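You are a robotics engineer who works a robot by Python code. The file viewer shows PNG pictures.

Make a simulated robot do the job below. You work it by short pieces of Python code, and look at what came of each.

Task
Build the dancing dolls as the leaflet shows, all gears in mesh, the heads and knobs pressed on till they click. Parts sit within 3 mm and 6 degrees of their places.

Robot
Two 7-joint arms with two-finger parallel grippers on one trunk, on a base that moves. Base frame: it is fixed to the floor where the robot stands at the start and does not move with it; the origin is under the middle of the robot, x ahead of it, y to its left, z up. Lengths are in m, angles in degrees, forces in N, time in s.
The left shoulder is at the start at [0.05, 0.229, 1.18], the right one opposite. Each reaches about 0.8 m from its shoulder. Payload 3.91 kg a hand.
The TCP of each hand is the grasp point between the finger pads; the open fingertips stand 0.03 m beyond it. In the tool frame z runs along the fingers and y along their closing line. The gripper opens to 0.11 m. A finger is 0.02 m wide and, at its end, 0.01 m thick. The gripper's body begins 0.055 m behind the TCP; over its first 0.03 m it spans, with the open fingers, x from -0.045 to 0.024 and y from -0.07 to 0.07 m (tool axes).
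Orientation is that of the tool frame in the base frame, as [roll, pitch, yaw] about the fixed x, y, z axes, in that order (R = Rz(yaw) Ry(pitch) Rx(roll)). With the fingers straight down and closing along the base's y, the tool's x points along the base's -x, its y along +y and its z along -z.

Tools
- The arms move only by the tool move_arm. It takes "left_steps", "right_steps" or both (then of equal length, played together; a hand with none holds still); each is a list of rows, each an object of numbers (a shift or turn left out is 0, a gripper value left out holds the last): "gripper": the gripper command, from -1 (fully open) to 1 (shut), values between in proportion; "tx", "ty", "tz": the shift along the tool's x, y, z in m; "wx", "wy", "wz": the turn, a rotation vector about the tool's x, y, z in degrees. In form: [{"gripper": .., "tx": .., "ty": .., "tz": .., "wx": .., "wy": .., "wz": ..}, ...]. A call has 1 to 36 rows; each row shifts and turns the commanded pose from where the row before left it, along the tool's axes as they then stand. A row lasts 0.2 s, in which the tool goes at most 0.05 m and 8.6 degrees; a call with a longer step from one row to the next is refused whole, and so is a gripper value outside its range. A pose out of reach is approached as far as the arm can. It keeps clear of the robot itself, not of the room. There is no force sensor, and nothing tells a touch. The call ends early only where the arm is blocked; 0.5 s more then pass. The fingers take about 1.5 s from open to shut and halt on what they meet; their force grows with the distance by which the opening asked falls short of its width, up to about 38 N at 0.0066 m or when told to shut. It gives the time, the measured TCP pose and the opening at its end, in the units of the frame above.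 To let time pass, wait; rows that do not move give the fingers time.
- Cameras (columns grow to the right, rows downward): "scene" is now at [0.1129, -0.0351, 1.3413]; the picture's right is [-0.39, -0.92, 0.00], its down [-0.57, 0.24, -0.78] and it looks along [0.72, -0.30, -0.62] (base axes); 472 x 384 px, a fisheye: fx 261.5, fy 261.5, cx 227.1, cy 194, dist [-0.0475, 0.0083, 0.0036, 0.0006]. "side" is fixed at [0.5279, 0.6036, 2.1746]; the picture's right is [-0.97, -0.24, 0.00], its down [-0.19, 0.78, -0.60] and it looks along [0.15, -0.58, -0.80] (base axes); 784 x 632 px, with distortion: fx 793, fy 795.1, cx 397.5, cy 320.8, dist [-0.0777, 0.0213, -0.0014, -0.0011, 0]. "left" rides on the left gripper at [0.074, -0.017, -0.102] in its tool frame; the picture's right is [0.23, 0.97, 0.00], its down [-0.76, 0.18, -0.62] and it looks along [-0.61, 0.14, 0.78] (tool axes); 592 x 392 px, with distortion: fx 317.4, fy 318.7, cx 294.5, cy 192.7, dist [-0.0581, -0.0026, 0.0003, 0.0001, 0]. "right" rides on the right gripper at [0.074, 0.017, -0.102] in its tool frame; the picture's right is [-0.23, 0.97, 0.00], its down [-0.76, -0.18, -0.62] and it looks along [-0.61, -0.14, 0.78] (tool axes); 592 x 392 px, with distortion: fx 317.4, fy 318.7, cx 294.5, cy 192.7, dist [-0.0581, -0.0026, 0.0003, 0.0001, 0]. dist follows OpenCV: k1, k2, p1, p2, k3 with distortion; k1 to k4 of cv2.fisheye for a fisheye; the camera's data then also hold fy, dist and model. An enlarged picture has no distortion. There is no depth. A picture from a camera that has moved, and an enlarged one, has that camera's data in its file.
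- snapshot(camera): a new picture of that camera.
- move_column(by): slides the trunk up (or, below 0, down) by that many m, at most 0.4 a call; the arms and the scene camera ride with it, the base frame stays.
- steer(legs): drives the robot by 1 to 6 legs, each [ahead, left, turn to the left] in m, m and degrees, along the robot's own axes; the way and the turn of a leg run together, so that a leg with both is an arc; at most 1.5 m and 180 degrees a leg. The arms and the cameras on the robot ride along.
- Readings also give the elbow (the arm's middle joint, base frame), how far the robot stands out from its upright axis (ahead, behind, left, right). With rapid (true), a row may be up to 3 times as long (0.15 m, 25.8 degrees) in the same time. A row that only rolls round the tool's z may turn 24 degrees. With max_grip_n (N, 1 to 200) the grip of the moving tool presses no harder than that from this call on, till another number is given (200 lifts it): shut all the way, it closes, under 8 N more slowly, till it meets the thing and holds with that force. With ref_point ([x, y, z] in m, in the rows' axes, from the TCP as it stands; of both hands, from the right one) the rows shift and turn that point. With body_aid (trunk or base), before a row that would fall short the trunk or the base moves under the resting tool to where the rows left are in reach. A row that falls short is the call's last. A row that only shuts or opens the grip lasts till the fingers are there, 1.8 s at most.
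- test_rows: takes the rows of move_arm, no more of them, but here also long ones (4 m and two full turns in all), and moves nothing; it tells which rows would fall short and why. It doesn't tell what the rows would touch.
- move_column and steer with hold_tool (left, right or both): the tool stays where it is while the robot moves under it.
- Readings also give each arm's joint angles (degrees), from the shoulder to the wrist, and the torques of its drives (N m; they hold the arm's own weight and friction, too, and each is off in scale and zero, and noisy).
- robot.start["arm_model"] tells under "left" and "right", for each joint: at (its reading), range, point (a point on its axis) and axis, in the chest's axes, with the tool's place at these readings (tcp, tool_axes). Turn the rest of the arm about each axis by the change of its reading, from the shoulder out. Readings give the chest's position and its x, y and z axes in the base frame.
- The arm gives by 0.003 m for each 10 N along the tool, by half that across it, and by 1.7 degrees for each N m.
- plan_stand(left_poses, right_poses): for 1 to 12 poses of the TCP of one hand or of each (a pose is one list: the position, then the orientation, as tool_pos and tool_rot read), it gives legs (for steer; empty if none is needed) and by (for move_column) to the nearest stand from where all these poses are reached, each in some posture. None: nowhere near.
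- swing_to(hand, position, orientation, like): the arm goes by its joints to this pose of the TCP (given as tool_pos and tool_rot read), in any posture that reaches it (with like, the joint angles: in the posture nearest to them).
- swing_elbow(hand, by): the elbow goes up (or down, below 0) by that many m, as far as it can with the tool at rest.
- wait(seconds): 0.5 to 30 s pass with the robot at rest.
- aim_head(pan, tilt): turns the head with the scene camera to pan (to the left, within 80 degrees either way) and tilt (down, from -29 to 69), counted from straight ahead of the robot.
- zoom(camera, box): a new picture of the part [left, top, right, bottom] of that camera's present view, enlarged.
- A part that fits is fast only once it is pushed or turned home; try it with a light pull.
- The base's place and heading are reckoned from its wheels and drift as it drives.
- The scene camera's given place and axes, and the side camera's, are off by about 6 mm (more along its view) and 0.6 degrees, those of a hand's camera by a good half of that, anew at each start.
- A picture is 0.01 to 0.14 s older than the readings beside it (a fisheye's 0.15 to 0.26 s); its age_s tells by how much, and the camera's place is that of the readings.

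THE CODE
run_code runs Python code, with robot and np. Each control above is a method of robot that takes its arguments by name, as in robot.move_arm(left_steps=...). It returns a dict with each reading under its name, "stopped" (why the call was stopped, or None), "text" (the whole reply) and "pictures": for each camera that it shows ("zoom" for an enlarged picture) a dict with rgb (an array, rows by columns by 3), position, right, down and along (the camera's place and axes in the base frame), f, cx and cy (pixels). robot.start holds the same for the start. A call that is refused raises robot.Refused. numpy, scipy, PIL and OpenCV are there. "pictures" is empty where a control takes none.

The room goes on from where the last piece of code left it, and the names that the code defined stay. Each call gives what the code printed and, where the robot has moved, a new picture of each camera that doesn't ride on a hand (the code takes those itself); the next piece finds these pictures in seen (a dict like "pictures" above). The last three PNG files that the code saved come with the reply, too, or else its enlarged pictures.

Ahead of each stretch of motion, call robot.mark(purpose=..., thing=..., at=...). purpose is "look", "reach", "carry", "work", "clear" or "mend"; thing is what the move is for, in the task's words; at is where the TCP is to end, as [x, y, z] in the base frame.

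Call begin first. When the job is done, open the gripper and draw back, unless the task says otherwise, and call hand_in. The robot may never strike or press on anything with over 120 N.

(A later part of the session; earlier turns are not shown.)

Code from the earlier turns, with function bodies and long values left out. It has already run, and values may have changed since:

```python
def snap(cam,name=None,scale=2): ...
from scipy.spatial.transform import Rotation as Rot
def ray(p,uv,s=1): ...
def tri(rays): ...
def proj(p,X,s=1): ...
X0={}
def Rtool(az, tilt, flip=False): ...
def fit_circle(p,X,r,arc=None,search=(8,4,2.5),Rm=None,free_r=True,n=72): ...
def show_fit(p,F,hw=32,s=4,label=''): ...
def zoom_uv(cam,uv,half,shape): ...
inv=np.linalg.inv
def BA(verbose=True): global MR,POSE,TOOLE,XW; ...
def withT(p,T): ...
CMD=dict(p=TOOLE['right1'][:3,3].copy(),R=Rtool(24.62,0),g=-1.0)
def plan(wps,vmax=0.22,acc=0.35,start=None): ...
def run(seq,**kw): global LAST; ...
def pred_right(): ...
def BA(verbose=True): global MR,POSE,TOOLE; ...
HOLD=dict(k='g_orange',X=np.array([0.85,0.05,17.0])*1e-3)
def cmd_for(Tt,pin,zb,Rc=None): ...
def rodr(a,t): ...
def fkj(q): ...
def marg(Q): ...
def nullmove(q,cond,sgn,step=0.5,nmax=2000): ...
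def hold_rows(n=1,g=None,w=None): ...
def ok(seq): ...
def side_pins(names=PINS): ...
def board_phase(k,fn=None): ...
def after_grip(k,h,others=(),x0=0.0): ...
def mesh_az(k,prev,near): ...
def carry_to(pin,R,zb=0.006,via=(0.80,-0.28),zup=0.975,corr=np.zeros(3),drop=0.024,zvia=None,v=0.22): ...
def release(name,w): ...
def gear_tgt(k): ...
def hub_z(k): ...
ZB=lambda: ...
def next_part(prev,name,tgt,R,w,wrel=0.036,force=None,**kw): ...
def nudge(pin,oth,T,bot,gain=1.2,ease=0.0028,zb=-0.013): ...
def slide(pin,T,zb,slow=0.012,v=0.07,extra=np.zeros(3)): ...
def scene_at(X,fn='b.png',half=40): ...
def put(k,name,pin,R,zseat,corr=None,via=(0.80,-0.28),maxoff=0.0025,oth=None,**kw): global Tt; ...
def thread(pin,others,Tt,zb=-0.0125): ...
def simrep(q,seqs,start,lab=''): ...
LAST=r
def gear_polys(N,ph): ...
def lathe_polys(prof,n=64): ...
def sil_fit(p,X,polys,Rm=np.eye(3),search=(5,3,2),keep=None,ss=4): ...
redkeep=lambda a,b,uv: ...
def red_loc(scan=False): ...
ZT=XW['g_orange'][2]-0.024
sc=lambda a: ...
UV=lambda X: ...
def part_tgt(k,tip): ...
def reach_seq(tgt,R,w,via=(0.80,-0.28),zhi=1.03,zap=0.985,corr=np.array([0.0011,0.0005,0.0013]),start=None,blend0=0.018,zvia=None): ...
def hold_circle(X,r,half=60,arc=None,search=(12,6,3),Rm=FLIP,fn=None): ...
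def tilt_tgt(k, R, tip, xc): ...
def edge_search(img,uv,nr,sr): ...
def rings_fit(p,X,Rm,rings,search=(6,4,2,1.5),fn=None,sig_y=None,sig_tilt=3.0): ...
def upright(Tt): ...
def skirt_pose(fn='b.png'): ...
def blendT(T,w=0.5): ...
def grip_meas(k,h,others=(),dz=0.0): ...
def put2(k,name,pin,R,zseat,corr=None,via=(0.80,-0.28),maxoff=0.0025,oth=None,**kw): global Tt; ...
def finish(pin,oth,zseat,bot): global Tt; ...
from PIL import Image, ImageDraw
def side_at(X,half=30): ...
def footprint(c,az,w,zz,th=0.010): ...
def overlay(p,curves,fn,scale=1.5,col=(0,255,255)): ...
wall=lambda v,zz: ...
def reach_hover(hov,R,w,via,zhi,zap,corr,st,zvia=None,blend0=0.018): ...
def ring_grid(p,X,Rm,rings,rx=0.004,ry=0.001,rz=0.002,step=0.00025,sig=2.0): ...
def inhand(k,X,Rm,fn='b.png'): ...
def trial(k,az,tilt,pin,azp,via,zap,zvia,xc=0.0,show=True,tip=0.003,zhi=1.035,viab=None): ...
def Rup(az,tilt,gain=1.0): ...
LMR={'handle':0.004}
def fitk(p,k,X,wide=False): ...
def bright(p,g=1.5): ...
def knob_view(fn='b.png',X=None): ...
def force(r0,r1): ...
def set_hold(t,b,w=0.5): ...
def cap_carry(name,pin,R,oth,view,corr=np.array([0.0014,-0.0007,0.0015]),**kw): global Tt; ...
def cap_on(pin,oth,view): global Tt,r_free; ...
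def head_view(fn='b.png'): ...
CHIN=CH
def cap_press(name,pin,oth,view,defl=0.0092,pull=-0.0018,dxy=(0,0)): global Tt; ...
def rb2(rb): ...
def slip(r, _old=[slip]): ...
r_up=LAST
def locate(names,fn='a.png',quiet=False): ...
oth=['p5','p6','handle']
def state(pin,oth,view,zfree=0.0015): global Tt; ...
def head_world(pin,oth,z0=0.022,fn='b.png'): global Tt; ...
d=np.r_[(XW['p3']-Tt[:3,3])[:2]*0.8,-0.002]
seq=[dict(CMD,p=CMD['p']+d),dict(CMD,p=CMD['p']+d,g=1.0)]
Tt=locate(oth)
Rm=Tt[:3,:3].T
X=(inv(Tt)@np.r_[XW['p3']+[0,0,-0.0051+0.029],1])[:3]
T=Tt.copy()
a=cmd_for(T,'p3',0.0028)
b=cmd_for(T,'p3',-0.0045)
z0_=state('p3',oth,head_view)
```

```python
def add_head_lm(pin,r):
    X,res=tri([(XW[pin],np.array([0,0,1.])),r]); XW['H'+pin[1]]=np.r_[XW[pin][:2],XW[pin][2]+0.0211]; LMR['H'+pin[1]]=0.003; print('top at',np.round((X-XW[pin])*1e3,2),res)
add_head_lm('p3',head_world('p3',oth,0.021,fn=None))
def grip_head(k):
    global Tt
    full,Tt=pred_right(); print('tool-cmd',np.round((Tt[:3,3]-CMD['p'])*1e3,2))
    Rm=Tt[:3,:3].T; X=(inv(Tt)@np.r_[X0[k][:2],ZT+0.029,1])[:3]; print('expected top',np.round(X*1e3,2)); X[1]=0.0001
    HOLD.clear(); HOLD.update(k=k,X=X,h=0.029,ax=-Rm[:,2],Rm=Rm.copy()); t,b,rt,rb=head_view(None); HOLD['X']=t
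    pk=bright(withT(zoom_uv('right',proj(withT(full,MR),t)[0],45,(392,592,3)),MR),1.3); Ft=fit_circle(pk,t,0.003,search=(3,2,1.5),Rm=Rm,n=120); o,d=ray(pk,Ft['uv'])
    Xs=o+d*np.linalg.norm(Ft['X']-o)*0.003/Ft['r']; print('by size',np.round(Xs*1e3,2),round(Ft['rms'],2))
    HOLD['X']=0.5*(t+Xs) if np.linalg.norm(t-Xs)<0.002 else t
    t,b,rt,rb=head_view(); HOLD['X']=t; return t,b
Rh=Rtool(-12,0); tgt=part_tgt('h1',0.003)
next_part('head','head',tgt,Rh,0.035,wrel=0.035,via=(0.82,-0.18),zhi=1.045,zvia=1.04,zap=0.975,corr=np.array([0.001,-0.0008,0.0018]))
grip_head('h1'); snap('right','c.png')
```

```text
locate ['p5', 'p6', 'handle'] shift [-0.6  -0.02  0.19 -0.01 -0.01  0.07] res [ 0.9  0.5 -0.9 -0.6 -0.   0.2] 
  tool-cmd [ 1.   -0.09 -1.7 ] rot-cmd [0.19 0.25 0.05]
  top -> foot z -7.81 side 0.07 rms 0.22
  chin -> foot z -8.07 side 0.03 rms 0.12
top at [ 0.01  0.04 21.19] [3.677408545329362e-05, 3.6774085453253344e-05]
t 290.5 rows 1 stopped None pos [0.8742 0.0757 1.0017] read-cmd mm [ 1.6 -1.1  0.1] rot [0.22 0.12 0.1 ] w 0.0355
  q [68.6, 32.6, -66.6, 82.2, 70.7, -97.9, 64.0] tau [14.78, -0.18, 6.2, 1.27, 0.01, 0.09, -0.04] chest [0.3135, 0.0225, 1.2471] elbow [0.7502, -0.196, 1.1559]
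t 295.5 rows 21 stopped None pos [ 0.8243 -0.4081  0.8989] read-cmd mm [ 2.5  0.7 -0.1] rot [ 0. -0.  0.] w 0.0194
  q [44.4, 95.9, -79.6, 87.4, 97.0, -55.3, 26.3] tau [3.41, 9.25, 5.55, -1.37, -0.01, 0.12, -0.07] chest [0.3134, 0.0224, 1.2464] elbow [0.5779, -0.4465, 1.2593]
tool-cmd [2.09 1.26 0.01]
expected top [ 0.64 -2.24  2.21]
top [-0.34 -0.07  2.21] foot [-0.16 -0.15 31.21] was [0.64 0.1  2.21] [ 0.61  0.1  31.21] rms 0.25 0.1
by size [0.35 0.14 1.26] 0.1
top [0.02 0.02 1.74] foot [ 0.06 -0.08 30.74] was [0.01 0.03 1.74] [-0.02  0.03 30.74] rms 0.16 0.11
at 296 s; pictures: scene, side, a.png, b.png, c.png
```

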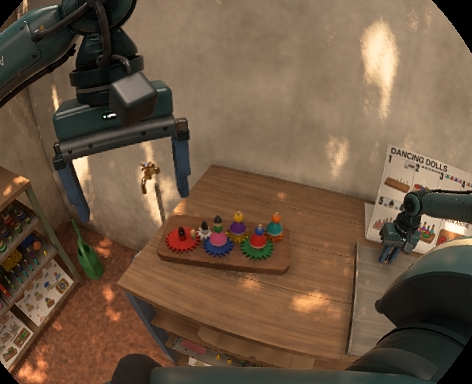

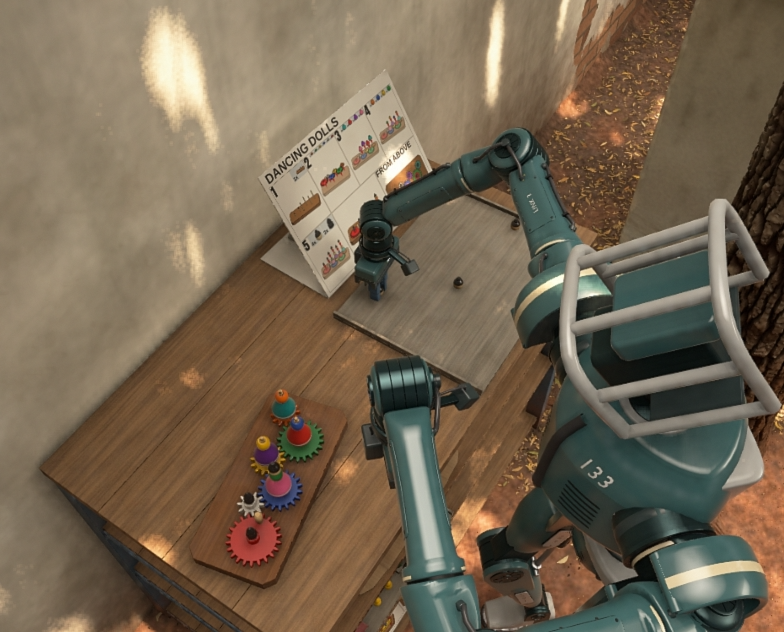

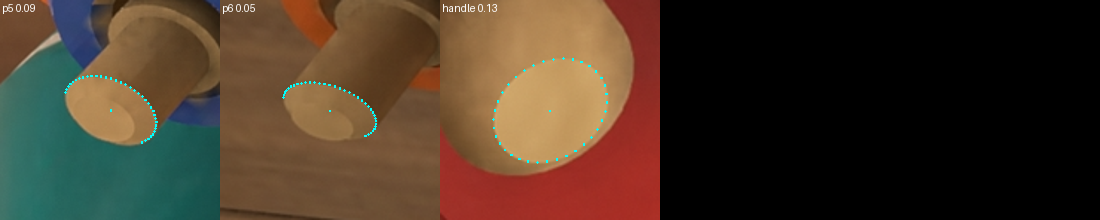

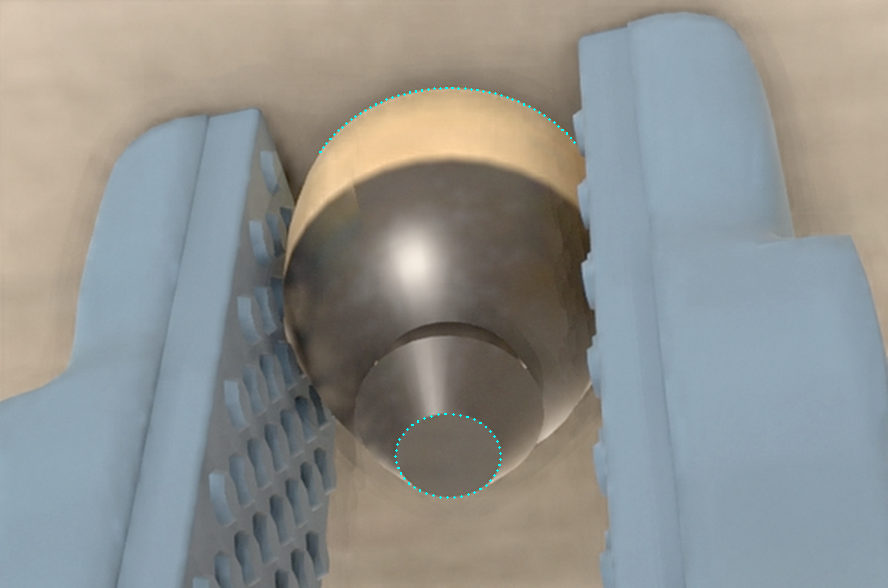

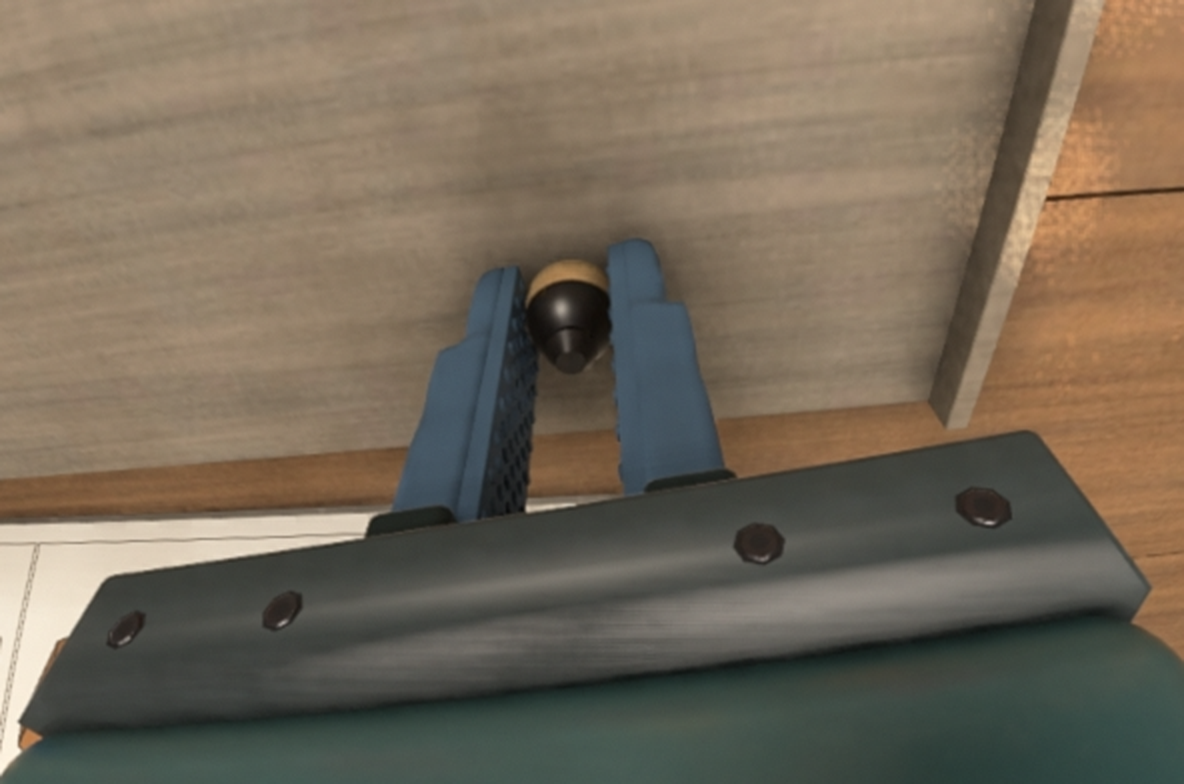

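```python
oth=['p5','p6','H3','handle']
if cap_carry('head','p4',Rup(0,0),oth,head_view,via=(0.86,-0.18),zup=0.985,drop=0.02,corr=np.array([0.0015,-0.0005,0.0012])):
    r_up=LAST; zf=Tt[2,3]-CMD['p'][2]; T=blendT(Tt,0.4); a=cmd_for(T,'p4',0.0028); b=cmd_for(T,'p4',-0.0045); print(a-CMD['p'])
    run(plan([dict(p=a,v=0.02,blend=0.0006),dict(p=b,v=0.025)])); force(r_up,LAST); z0_=state('p4',oth,head_view,zf)
```

```text
t 300.2 rows 19 stopped None pos [0.9125 0.0251 1.0113] read-cmd mm [ 0.1 -2.4  1.1] rot [ 0.09 -0.27 -0.3 ] w 0.0194
  q [69.4, 37.8, -64.9, 78.4, 71.5, -97.9, 60.5] tau [14.7, 1.28, 6.21, 1.7, 0.05, 0.04, -0.05] chest [0.3138, 0.0216, 1.2468] elbow [0.7543, -0.225, 1.1653]
locate ['p5', 'p6', 'H3'] shift [-0.53  0.02  0.85  0.01 -0.02  0.01] res [ 1.1  0.9 -0.9 -0.6 -0.3 -0.4] 
  tool-cmd [ 1.08 -2.31  0.58] rot-cmd [ 0.12 -0.26 -0.28]
top [0.05 0.02 1.74] foot [ 0.06 -0.08 30.74] was [0.02 0.02 1.74] [-0.01  0.02 30.74] rms 0.11 0.18
  top - pin [-0.41 -1.81 34.38] bottom - pin [-0.28 -1.75  5.38]
[-0.      0.0011 -0.0026]
t 301.1 rows 3 stopped None pos [0.9135 0.0266 1.0036] read-cmd mm [ 1.1 -2.   3.3] rot [ 0.09 -0.37 -0.3 ] w 0.0194
  q [68.7, 37.4, -65.2, 77.9, 70.8, -97.0, 60.4] tau [12.09, 0.37, 5.34, 0.49, 0.07, 0.42, -0.11] chest [0.3134, 0.0214, 1.2469] elbow [0.75, -0.223, 1.1633]
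  force on hand about [-2.9 -2.6  6.7]
top [ 0.76 -0.01  1.74] foot [ 0.14 -0.45 30.74] was [0.02 0.02 1.74] [-0.01  0.02 30.74] rms 0.37 0.78
  slip toward fingertips mm 0.19 side 0.46
==> foot z -2.49 sprung [ 1.12 -1.62  2.2 ] top xy [-1.11 -0.09] foot xy [-0.3  -0.45]
at 301 s; pictures: scene, side, c.png, a.png, b.png
```

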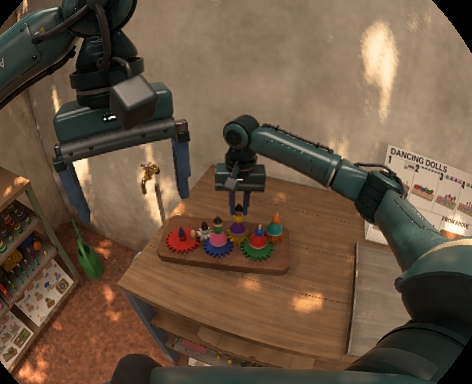

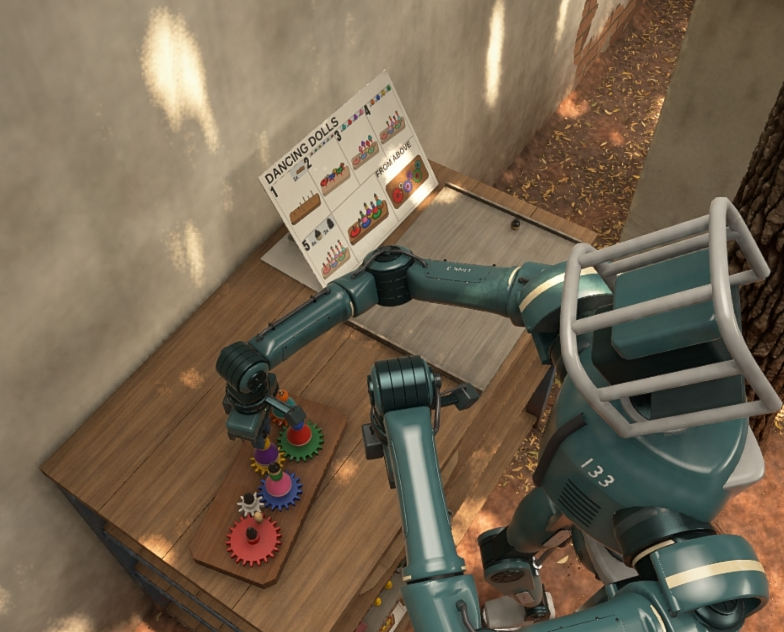

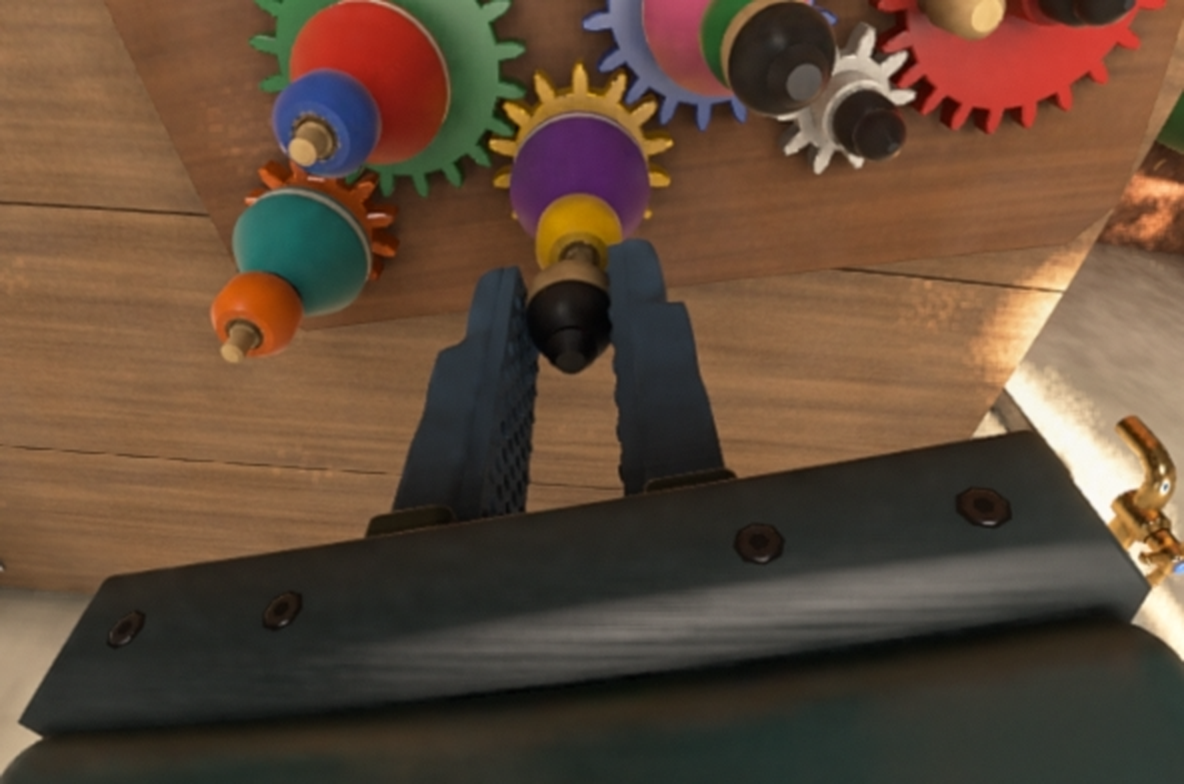

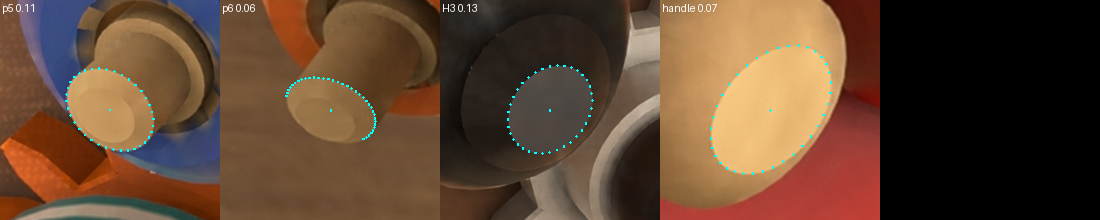

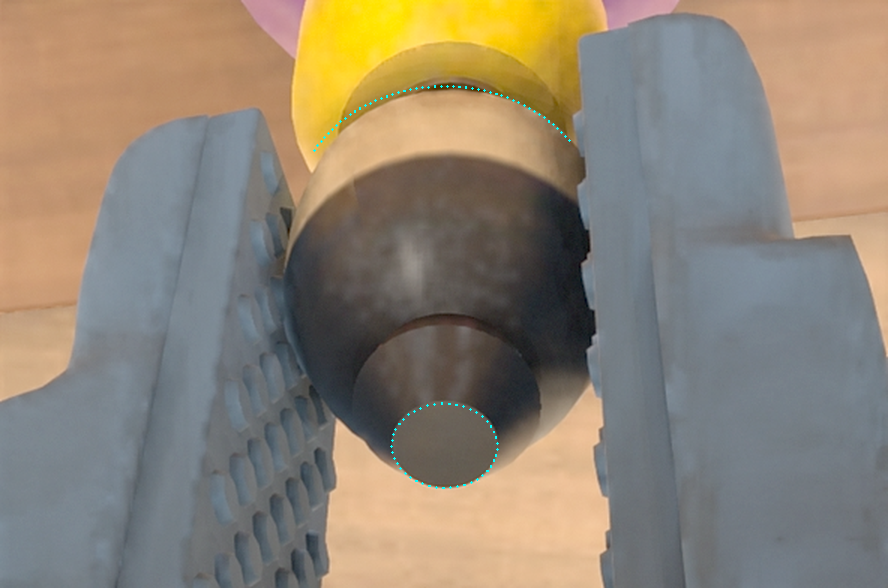

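```python
def head_rays(fn='b.png'):
    """top and hair-line rays of the held head, tool frame"""
    X=HOLD['X']; Rm=HOLD['Rm']; full=snap('right')
    pk=bright(withT(zoom_uv('right',proj(withT(full,MR),X+HOLD['ax']*0.015+[0.001,0,0])[0],62,full['rgb'].shape),MR),1.3)
    a=ring_grid(pk,X,Rm,[(0.003,0,(-180,176))],rx=0.003,ry=0.0006,rz=0.0,step=0.00015,sig=1.2)
    Ft=fit_circle(pk,a,0.003,search=(3,2,1.5),Rm=Rm,n=90,free_r=False)
    Fh=fit_circle(pk,X+HOLD['ax']*0.01519,0.0106,search=(14,6,3),Rm=Rm,arc=(-50,70),n=100,free_r=False)
    im=Image.fromarray(pk['rgb']).resize((888,588),Image.LANCZOS); dr=ImageDraw.Draw(im)
    for F_ in (Ft,Fh):
        for u in F_['curve'][::2]: dr.ellipse([1.5*u[0]-0.7,1.5*u[1]-0.7,1.5*u[0]+1.2,1.5*u[1]+1.2],fill='cyan')
    if fn: im.save(fn)
    return ray(pk,Ft['uv']),ray(pk,Fh['uv']),Ft['rms'],Fh['rms']
def st2(pin,oth,zfree=0.0012):
    """depth of the held head from the rays, taking it to be on the pin's axis"""
    global Tt
    Tt=locate(oth,quiet=True); rt,rh,e1,e2=head_rays(); out=[]
    for r,dz in ((rt,0.029),(rh,0.029-0.01519)):
        o=(Tt@np.r_[r[0],1])[:3]; d=Tt[:3,:3]@r[1]; Xq,res=tri([(XW[pin],np.array([0,0,1.])),(o,d)]); out.append(Xq[2]-XW[pin][2]-dz)
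    bot=(Tt@np.r_[HOLD['X']+HOLD['ax']*HOLD['h'],1])[:3]-XW[pin]; at=lambda r,zz:r[0]+r[1]*(zz-r[0][2])/r[1][2]
    print('==> foot by hand',np.round(bot*1e3,2),'by top',round(out[0]*1e3,2),'by hair',round(out[1]*1e3,2),'| sprung',np.round((Tt[:3,3]-CMD['p']-[0,0,zfree])*1e3,2),'| in hand top x',round(at(rt,HOLD['X'][2])[0]*1e3,2),'hair x',round(at(rh,HOLD['X'][2]+0.01519)[0]*1e3,2),'rms',round(e1,2),round(e2,2)); return bot[2],out
zb_,_=st2('p4',oth); zs=Tt[2,3]-(0.008+zb_)
robot.mark(purpose='work',thing='head',at=[float(Tt[0,3]),float(Tt[1,3]),float(zs)])
xy=CMD['p'][:2]+[0.0005,0.0002]
run(plan([dict(p=np.r_[xy,CMD['p'][2]-0.0015],v=0.018,blend=0.001),dict(p=np.r_[xy,zs-0.0012-0.009],v=0.018)])); force(r_up,LAST); zb_,o_=st2('p4',oth)
if zb_<-0.007 and abs(zb_-o_[1])<0.001:
    run(plan([dict(p=CMD['p']-[0,0,0.005],v=0.018)])); force(r_up,LAST); zb_,o_=st2('p4',oth)
```

```text
==> foot by hand [-0.14  0.01 -2.3 ] by top -3.69 by hair -3.17 | sprung [ 1.12 -1.62  1.58] | in hand top x 0.76 hair x 0.35 rms 0.37 0.33
t 302.4 rows 4 stopped None pos [0.9146 0.0268 0.9961] read-cmd mm [ 1.7 -2.   8.9] rot [-0.01 -0.27  0.1 ] w 0.0194
  q [68.0, 37.0, -65.2, 77.0, 70.4, -96.3, 59.5] tau [6.71, -0.23, 2.03, 0.04, 0.22, 0.91, -0.1] chest [0.3116, 0.0212, 1.2472] elbow [0.7467, -0.2222, 1.1607]
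  force on hand about [-2.4 -3.8 17.7]
==> foot by hand [ 0.44  0.1  -9.04] by top -8.87 by hair -8.59 | sprung [ 1.23 -1.71  7.96] | in hand top x 0.09 hair x 0.02 rms 0.23 0.27
t 303.2 rows 2 stopped None pos [0.9149 0.0278 0.9949] read-cmd mm [ 2.  -1.  12.7] rot [ 0.09 -0.37  0.2 ] w 0.0194
  q [67.8, 37.0, -65.2, 76.8, 70.2, -95.9, 59.3] tau [4.52, -1.02, 1.19, -0.18, 0.16, 0.98, -0.14] chest [0.3112, 0.0212, 1.2472] elbow [0.7447, -0.2227, 1.1561]
  force on hand about [-2.5 -5.2 22.1]
==> foot by hand [  0.75   0.14 -11.34] by top -8.15 by hair -8.36 | sprung [ 1.52 -1.72 10.66] | in hand top x -1.95 hair x -1.36 rms 0.36 0.33
at 303 s; pictures: scene, side, a.png, b.png
```

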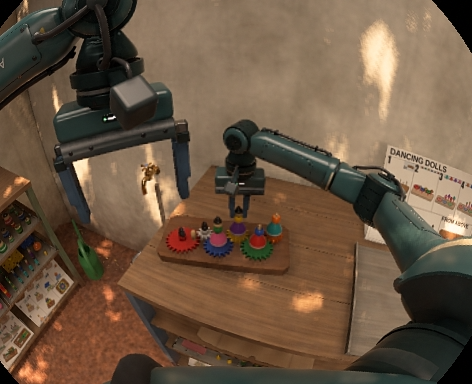

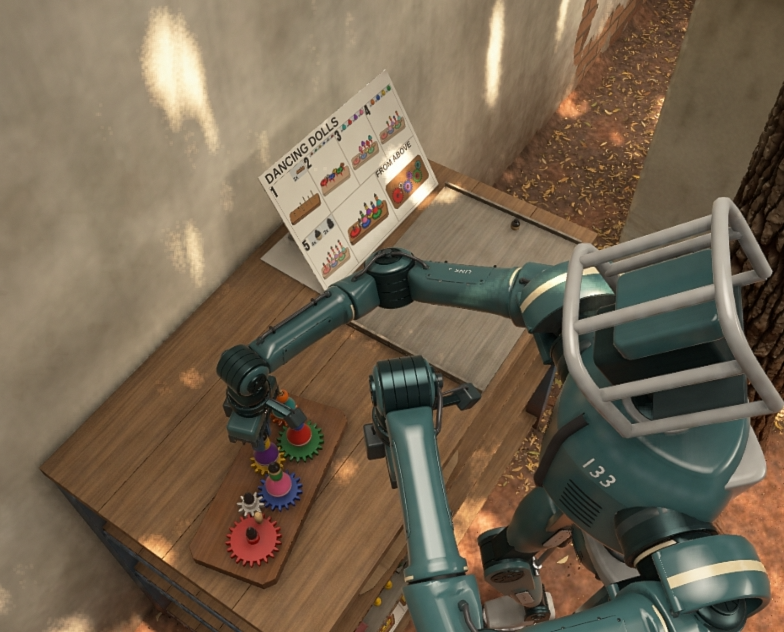

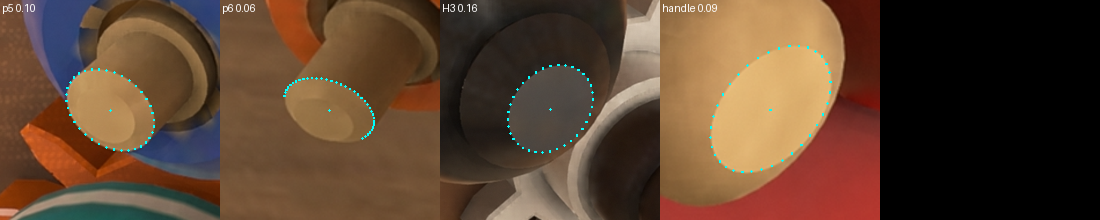

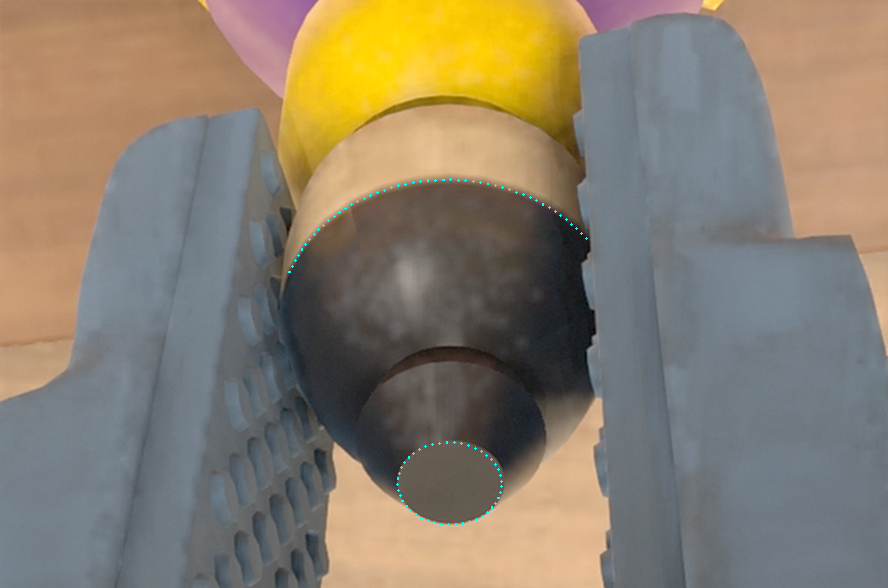

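```python
def quick(pin,oth):
    global Tt
    Tt=locate(oth,quiet=True,fn=None); rt,rh,e1,e2=head_rays(None); o=(Tt@np.r_[rt[0],1])[:3]; Xq,res=tri([(XW[pin],np.array([0,0,1.])),(o,Tt[:3,:3]@rt[1])])
    zt=Xq[2]-XW[pin][2]-0.029; print('==> tool z',round((Tt[2,3]-XW[pin][2])*1e3,2),'foot by top',round(zt*1e3,2),'sprung',np.round((Tt[:3,3]-CMD['p']-[0,0,0.0012])*1e3,2),'J1',LAST['right_joint torques'][0],'J3',LAST['right_joint torques'][2]); return Tt[2,3]
HOLD['X']=np.array([-0.0001,0.0001,-0.0009])
zp=quick('p4',oth)
run(plan([dict(p=np.r_[CMD['p'][:2],zp-0.0012+0.0032],v=0.025)])); za=quick('p4',oth)
for i in range(4):
    if Tt[2,3]>zp+0.0008: break
    run(plan([dict(p=CMD['p']+[0,0,0.0007],v=0.02)])); quick('p4',oth)
```

```text
==> tool z 19.39 foot by top -8.24 sprung [ 1.52 -1.72 10.66] J1 4.52 J3 1.19
t 304.3 rows 4 stopped None pos [0.9151 0.0279 0.9951] read-cmd mm [ 2.2 -0.9 -1. ] rot [-0.11  0.13  0.2 ] w 0.0194
  q [68.0, 36.9, -65.2, 76.9, 70.4, -96.6, 59.4] tau [18.03, -0.56, 8.21, 2.59, 0.4, 0.32, -0.06] chest [0.3139, 0.0218, 1.2473] elbow [0.7457, -0.2191, 1.1584]
==> tool z 19.51 foot by top -7.82 sprung [ 1.71 -1.62 -3.08] J1 18.03 J3 8.21
t 304.6 rows 1 stopped None pos [0.9151 0.0279 0.9951] read-cmd mm [ 2.2 -0.9 -1.7] rot [-0.11  0.13  0.2 ] w 0.0194
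  q [68.0, 36.9, -65.2, 76.9, 70.5, -96.7, 59.4] tau [18.58, -0.83, 8.63, 2.45, 0.19, 0.64, -0.09] chest [0.314, 0.0218, 1.2474] elbow [0.7457, -0.2191, 1.1584]
==> tool z 19.62 foot by top -7.69 sprung [ 1.73 -1.62 -3.67] J1 18.58 J3 8.63
t 305.0 rows 1 stopped None pos [0.914  0.0276 0.9952] read-cmd mm [ 1.1 -1.2 -2.3] rot [-0.11  0.23  0.2 ] w 0.0194
  q [68.0, 36.9, -65.1, 76.9, 70.5, -96.8, 59.4] tau [19.19, -0.41, 8.82, 3.03, 0.27, 0.6, -0.03] chest [0.3141, 0.0218, 1.2475] elbow [0.7464, -0.2171, 1.1573]
==> tool z 20.11 foot by top -7.15 sprung [ 1.76 -1.62 -3.88] J1 19.19 J3 8.82
t 305.4 rows 1 stopped None pos [0.9146 0.027  0.9969] read-cmd mm [ 1.7 -1.8 -1.3] rot [-0.11  0.23  0.2 ] w 0.0194
  q [68.1, 36.9, -65.1, 76.9, 70.5, -96.9, 59.4] tau [19.1, -0.57, 8.69, 2.82, 0.27, 0.59, -0.03] chest [0.3141, 0.0218, 1.2475] elbow [0.7499, -0.2208, 1.1576]
==> tool z 21.21 foot by top -6.07 sprung [ 1.76 -1.6  -3.49] J1 19.1 J3 8.69
at 305 s; pictures: scene, side, 1300_zoom.png, 1301_zoom.png, 1303_zoom.png
```

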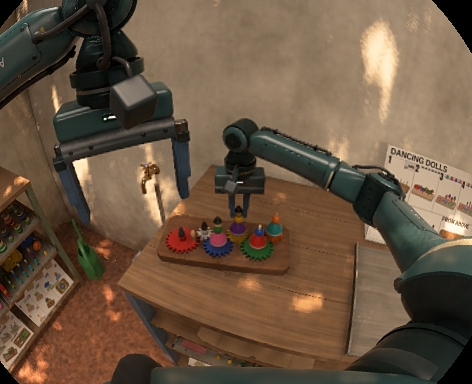

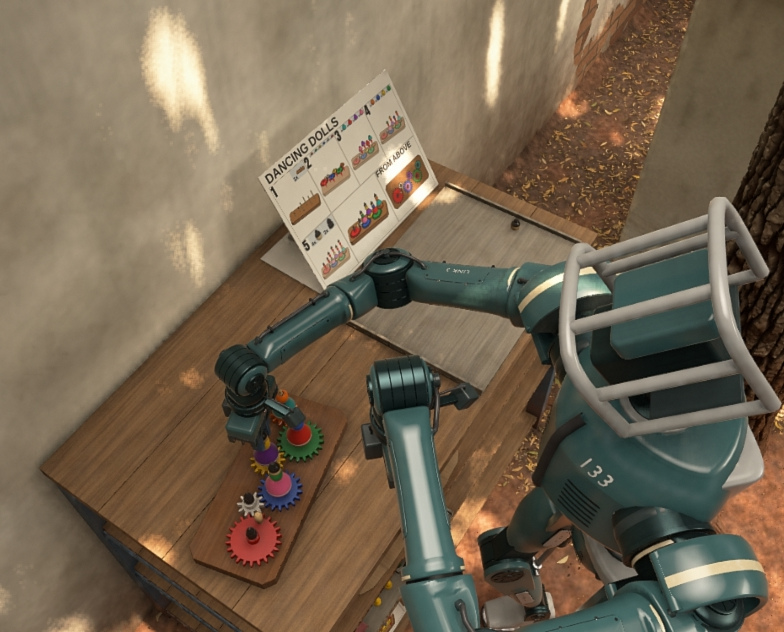

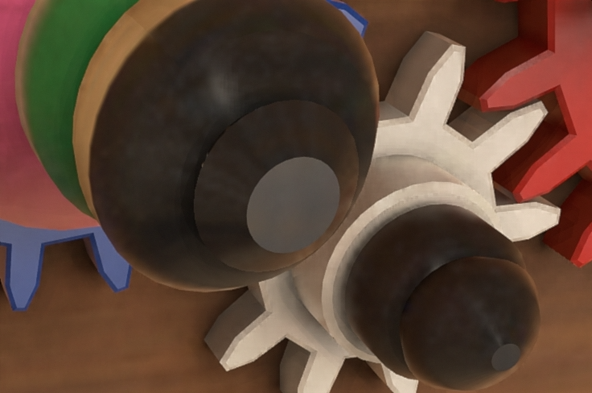

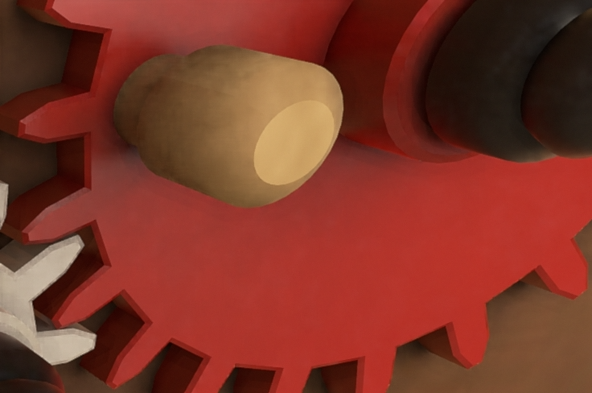

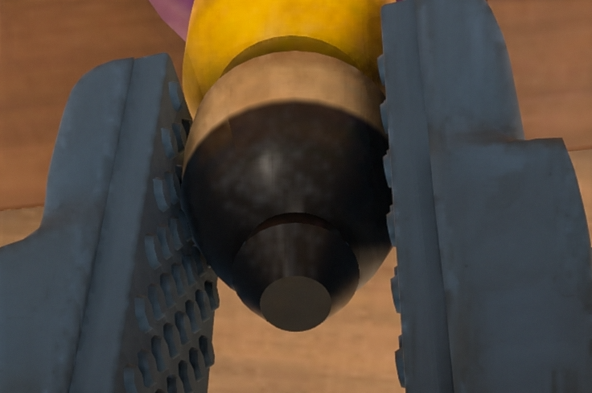

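```python
print('tool-pin',np.round((Tt[:3,3]-XW['p4'])*1e3,2))
xy=CMD['p'][:2].copy(); zt=XW['p4'][2]+0.021+0.030
robot.mark(purpose='work',thing='head',at=[float(XW['p4'][0]),float(XW['p4'][1]),float(zt)])
run(hold_rows(1,w=0.027))
up=plan([dict(p=np.r_[xy,zt+0.007],v=0.08)]); run(up+[dict(up[-1],g=1.0)]); r_up=LAST
Tt=locate(oth); print('tool-pin',np.round((Tt[:3,3]-XW['p4'])*1e3,2)); snap('right','b.png'); scene_at(XW['p4']+[0,0,0.015],'c.png',20)
```

```text
tool-pin [ 0.78  0.14 21.21]
t 306.3 rows 1 stopped None pos [0.9152 0.0283 0.9996] read-cmd mm [ 2.3 -0.5  1.4] rot [0.39 0.13 0.1 ] w 0.0264
  q [68.3, 37.0, -64.7, 77.0, 70.9, -96.8, 59.3] tau [13.88, 1.65, 6.11, 1.43, -0.01, 0.15, -0.06] chest [0.3148, 0.0213, 1.2478] elbow [0.7486, -0.2215, 1.1605]
t 308.1 rows 5 stopped None pos [0.9146 0.0283 1.0328] read-cmd mm [ 1.7 -0.5  0.1] rot [0.39 0.23 0.1 ] w 0.0
  q [71.0, 37.1, -63.3, 77.9, 72.3, -100.8, 59.9] tau [13.97, 0.86, 6.07, 1.34, 0.0, 0.13, -0.06] chest [0.3149, 0.0213, 1.2478] elbow [0.7527, -0.2186, 1.1712]
locate ['p5', 'p6', 'H3'] shift [-0.47 -0.59  0.6   0.   -0.01  0.05] res [ 1.1  0.7 -1.  -0.7 -0.2 -0.1] 
  tool-cmd [ 1.42 -0.88 -0.08] rot-cmd [0.41 0.19 0.16]
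tool-pin [ 0.43  0.86 57.92]
at 308 s; pictures: scene, side, a.png, b.png, c.png
```

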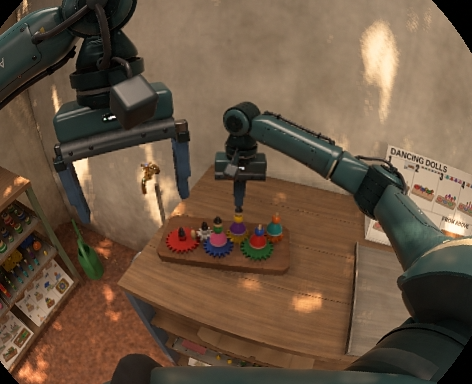

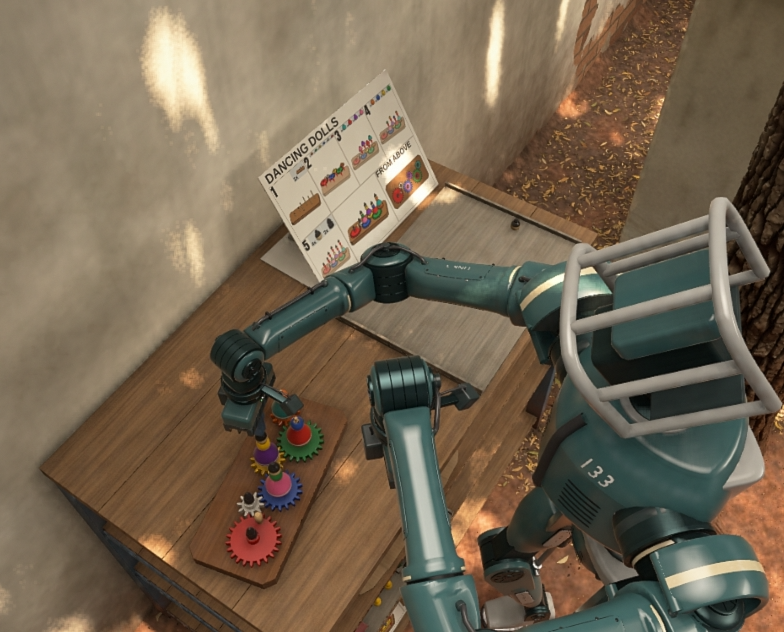

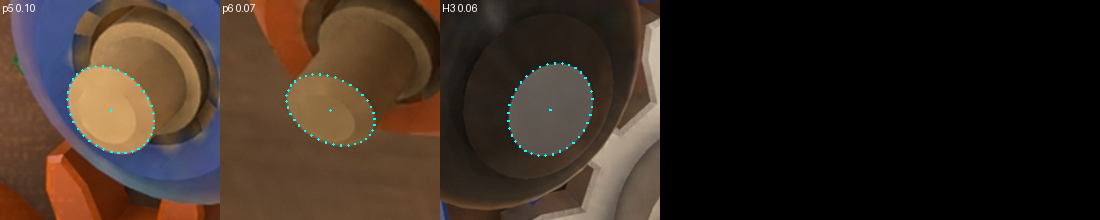

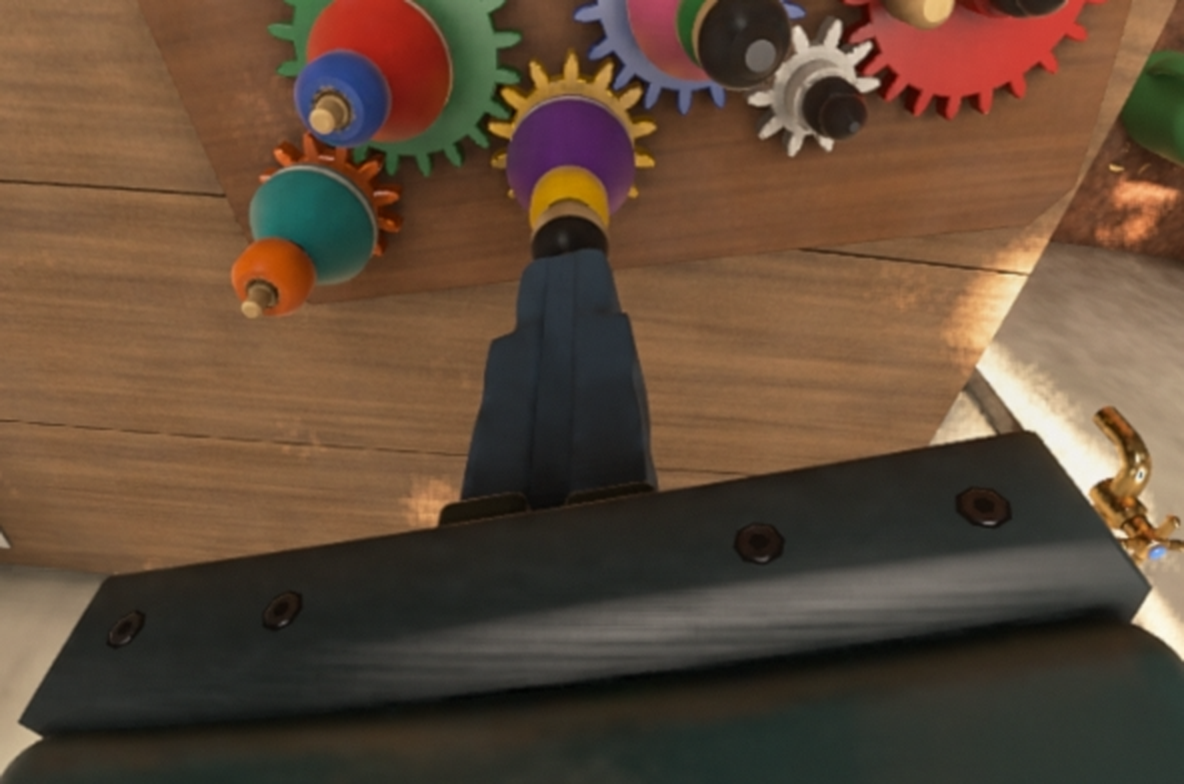

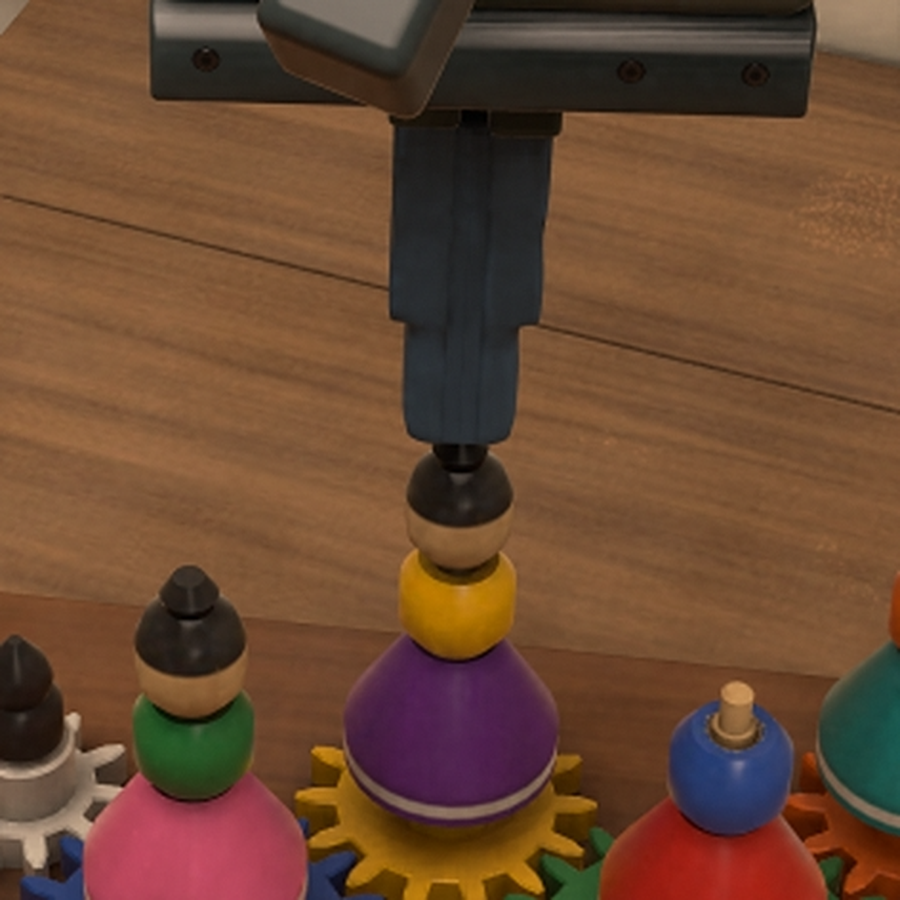

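```python
def hair_z(pin,z0=0.021,fn=None):
    Tc=Tt@MR; full=snap('right'); X=XW[pin]+[0,0,z0-0.01519]
    pk=bright(withT(zoom_uv('right',proj(withT(full,Tc),X)[0],50,full['rgb'].shape),Tc),1.3)
    F_=fit_circle(pk,X,0.0106,search=(20,8,3),arc=(-55,55),n=100,free_r=False)
    if fn: show_fit(pk,F_,200,2).save(fn)
    Xq,res=tri([(XW[pin],np.array([0,0,1.])),ray(pk,F_['uv'])]); print('  foot by hair',round((Xq[2]-XW[pin][2]-0.029+0.01519)*1e3,2),'side',round(res[0]*2e3,2),'rms',round(F_['rms'],2))
hair_z('p4',0.023)
xy=CMD['p'][:2]+[-0.0003,-0.0005]
for spr in (0.012,0.022):
    run(plan([dict(p=np.r_[xy,zt-0.0012-spr],v=0.025)])); force(r_up,LAST); Tt=locate(oth,quiet=True); print('tool-pin',np.round((Tt[:3,3]-XW['p4'])*1e3,2),'sprung',np.round((Tt[:3,3]-CMD['p'])*1e3,2)); hair_z('p4',fn='b.png')
    if LAST['stopped']: break
scene_at(XW['p4']+[0,0,0.015],'c.png',20)
```

```text
foot by hair -5.48 side 0.32 rms 0.18
t 309.3 rows 5 stopped None pos [0.9135 0.028  1.0256] read-cmd mm [ 0.9 -0.3 13.1] rot [ 0.69 -0.26  0.2 ] w 0.0
  q [70.0, 37.2, -63.2, 77.8, 71.5, -99.4, 59.6] tau [2.85, 0.13, 0.52, -0.7, -0.13, 0.49, -0.08] chest [0.3126, 0.0219, 1.2469] elbow [0.7479, -0.2194, 1.1683]
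  force on hand about [-1.2 -1.8 22.3]
tool-pin [ 0.39  0.45 50.79] sprung [ 1.67 -0.78 12.99]
  foot by hair -8.12 side 0.03 rms 0.19
t 310.1 rows 3 stopped None pos [0.9135 0.028  1.0253] read-cmd mm [ 0.9 -0.3 22.8] rot [ 1.09 -0.66  0.21] w 0.0
  q [69.7, 37.3, -63.0, 77.8, 71.3, -99.0, 59.3] tau [-5.99, 0.02, -4.38, -2.66, -0.19, 0.65, -0.09] chest [0.31, 0.0217, 1.2479] elbow [0.7491, -0.2245, 1.1668]
  force on hand about [-2.3 -2.4 40.3]
tool-pin [ 0.36  0.39 50.62] sprung [ 1.65 -0.85 22.82]
  foot by hair -7.94 side 0.11 rms 0.18
at 310 s; pictures: scene, side, a.png, b.png, c.png
```

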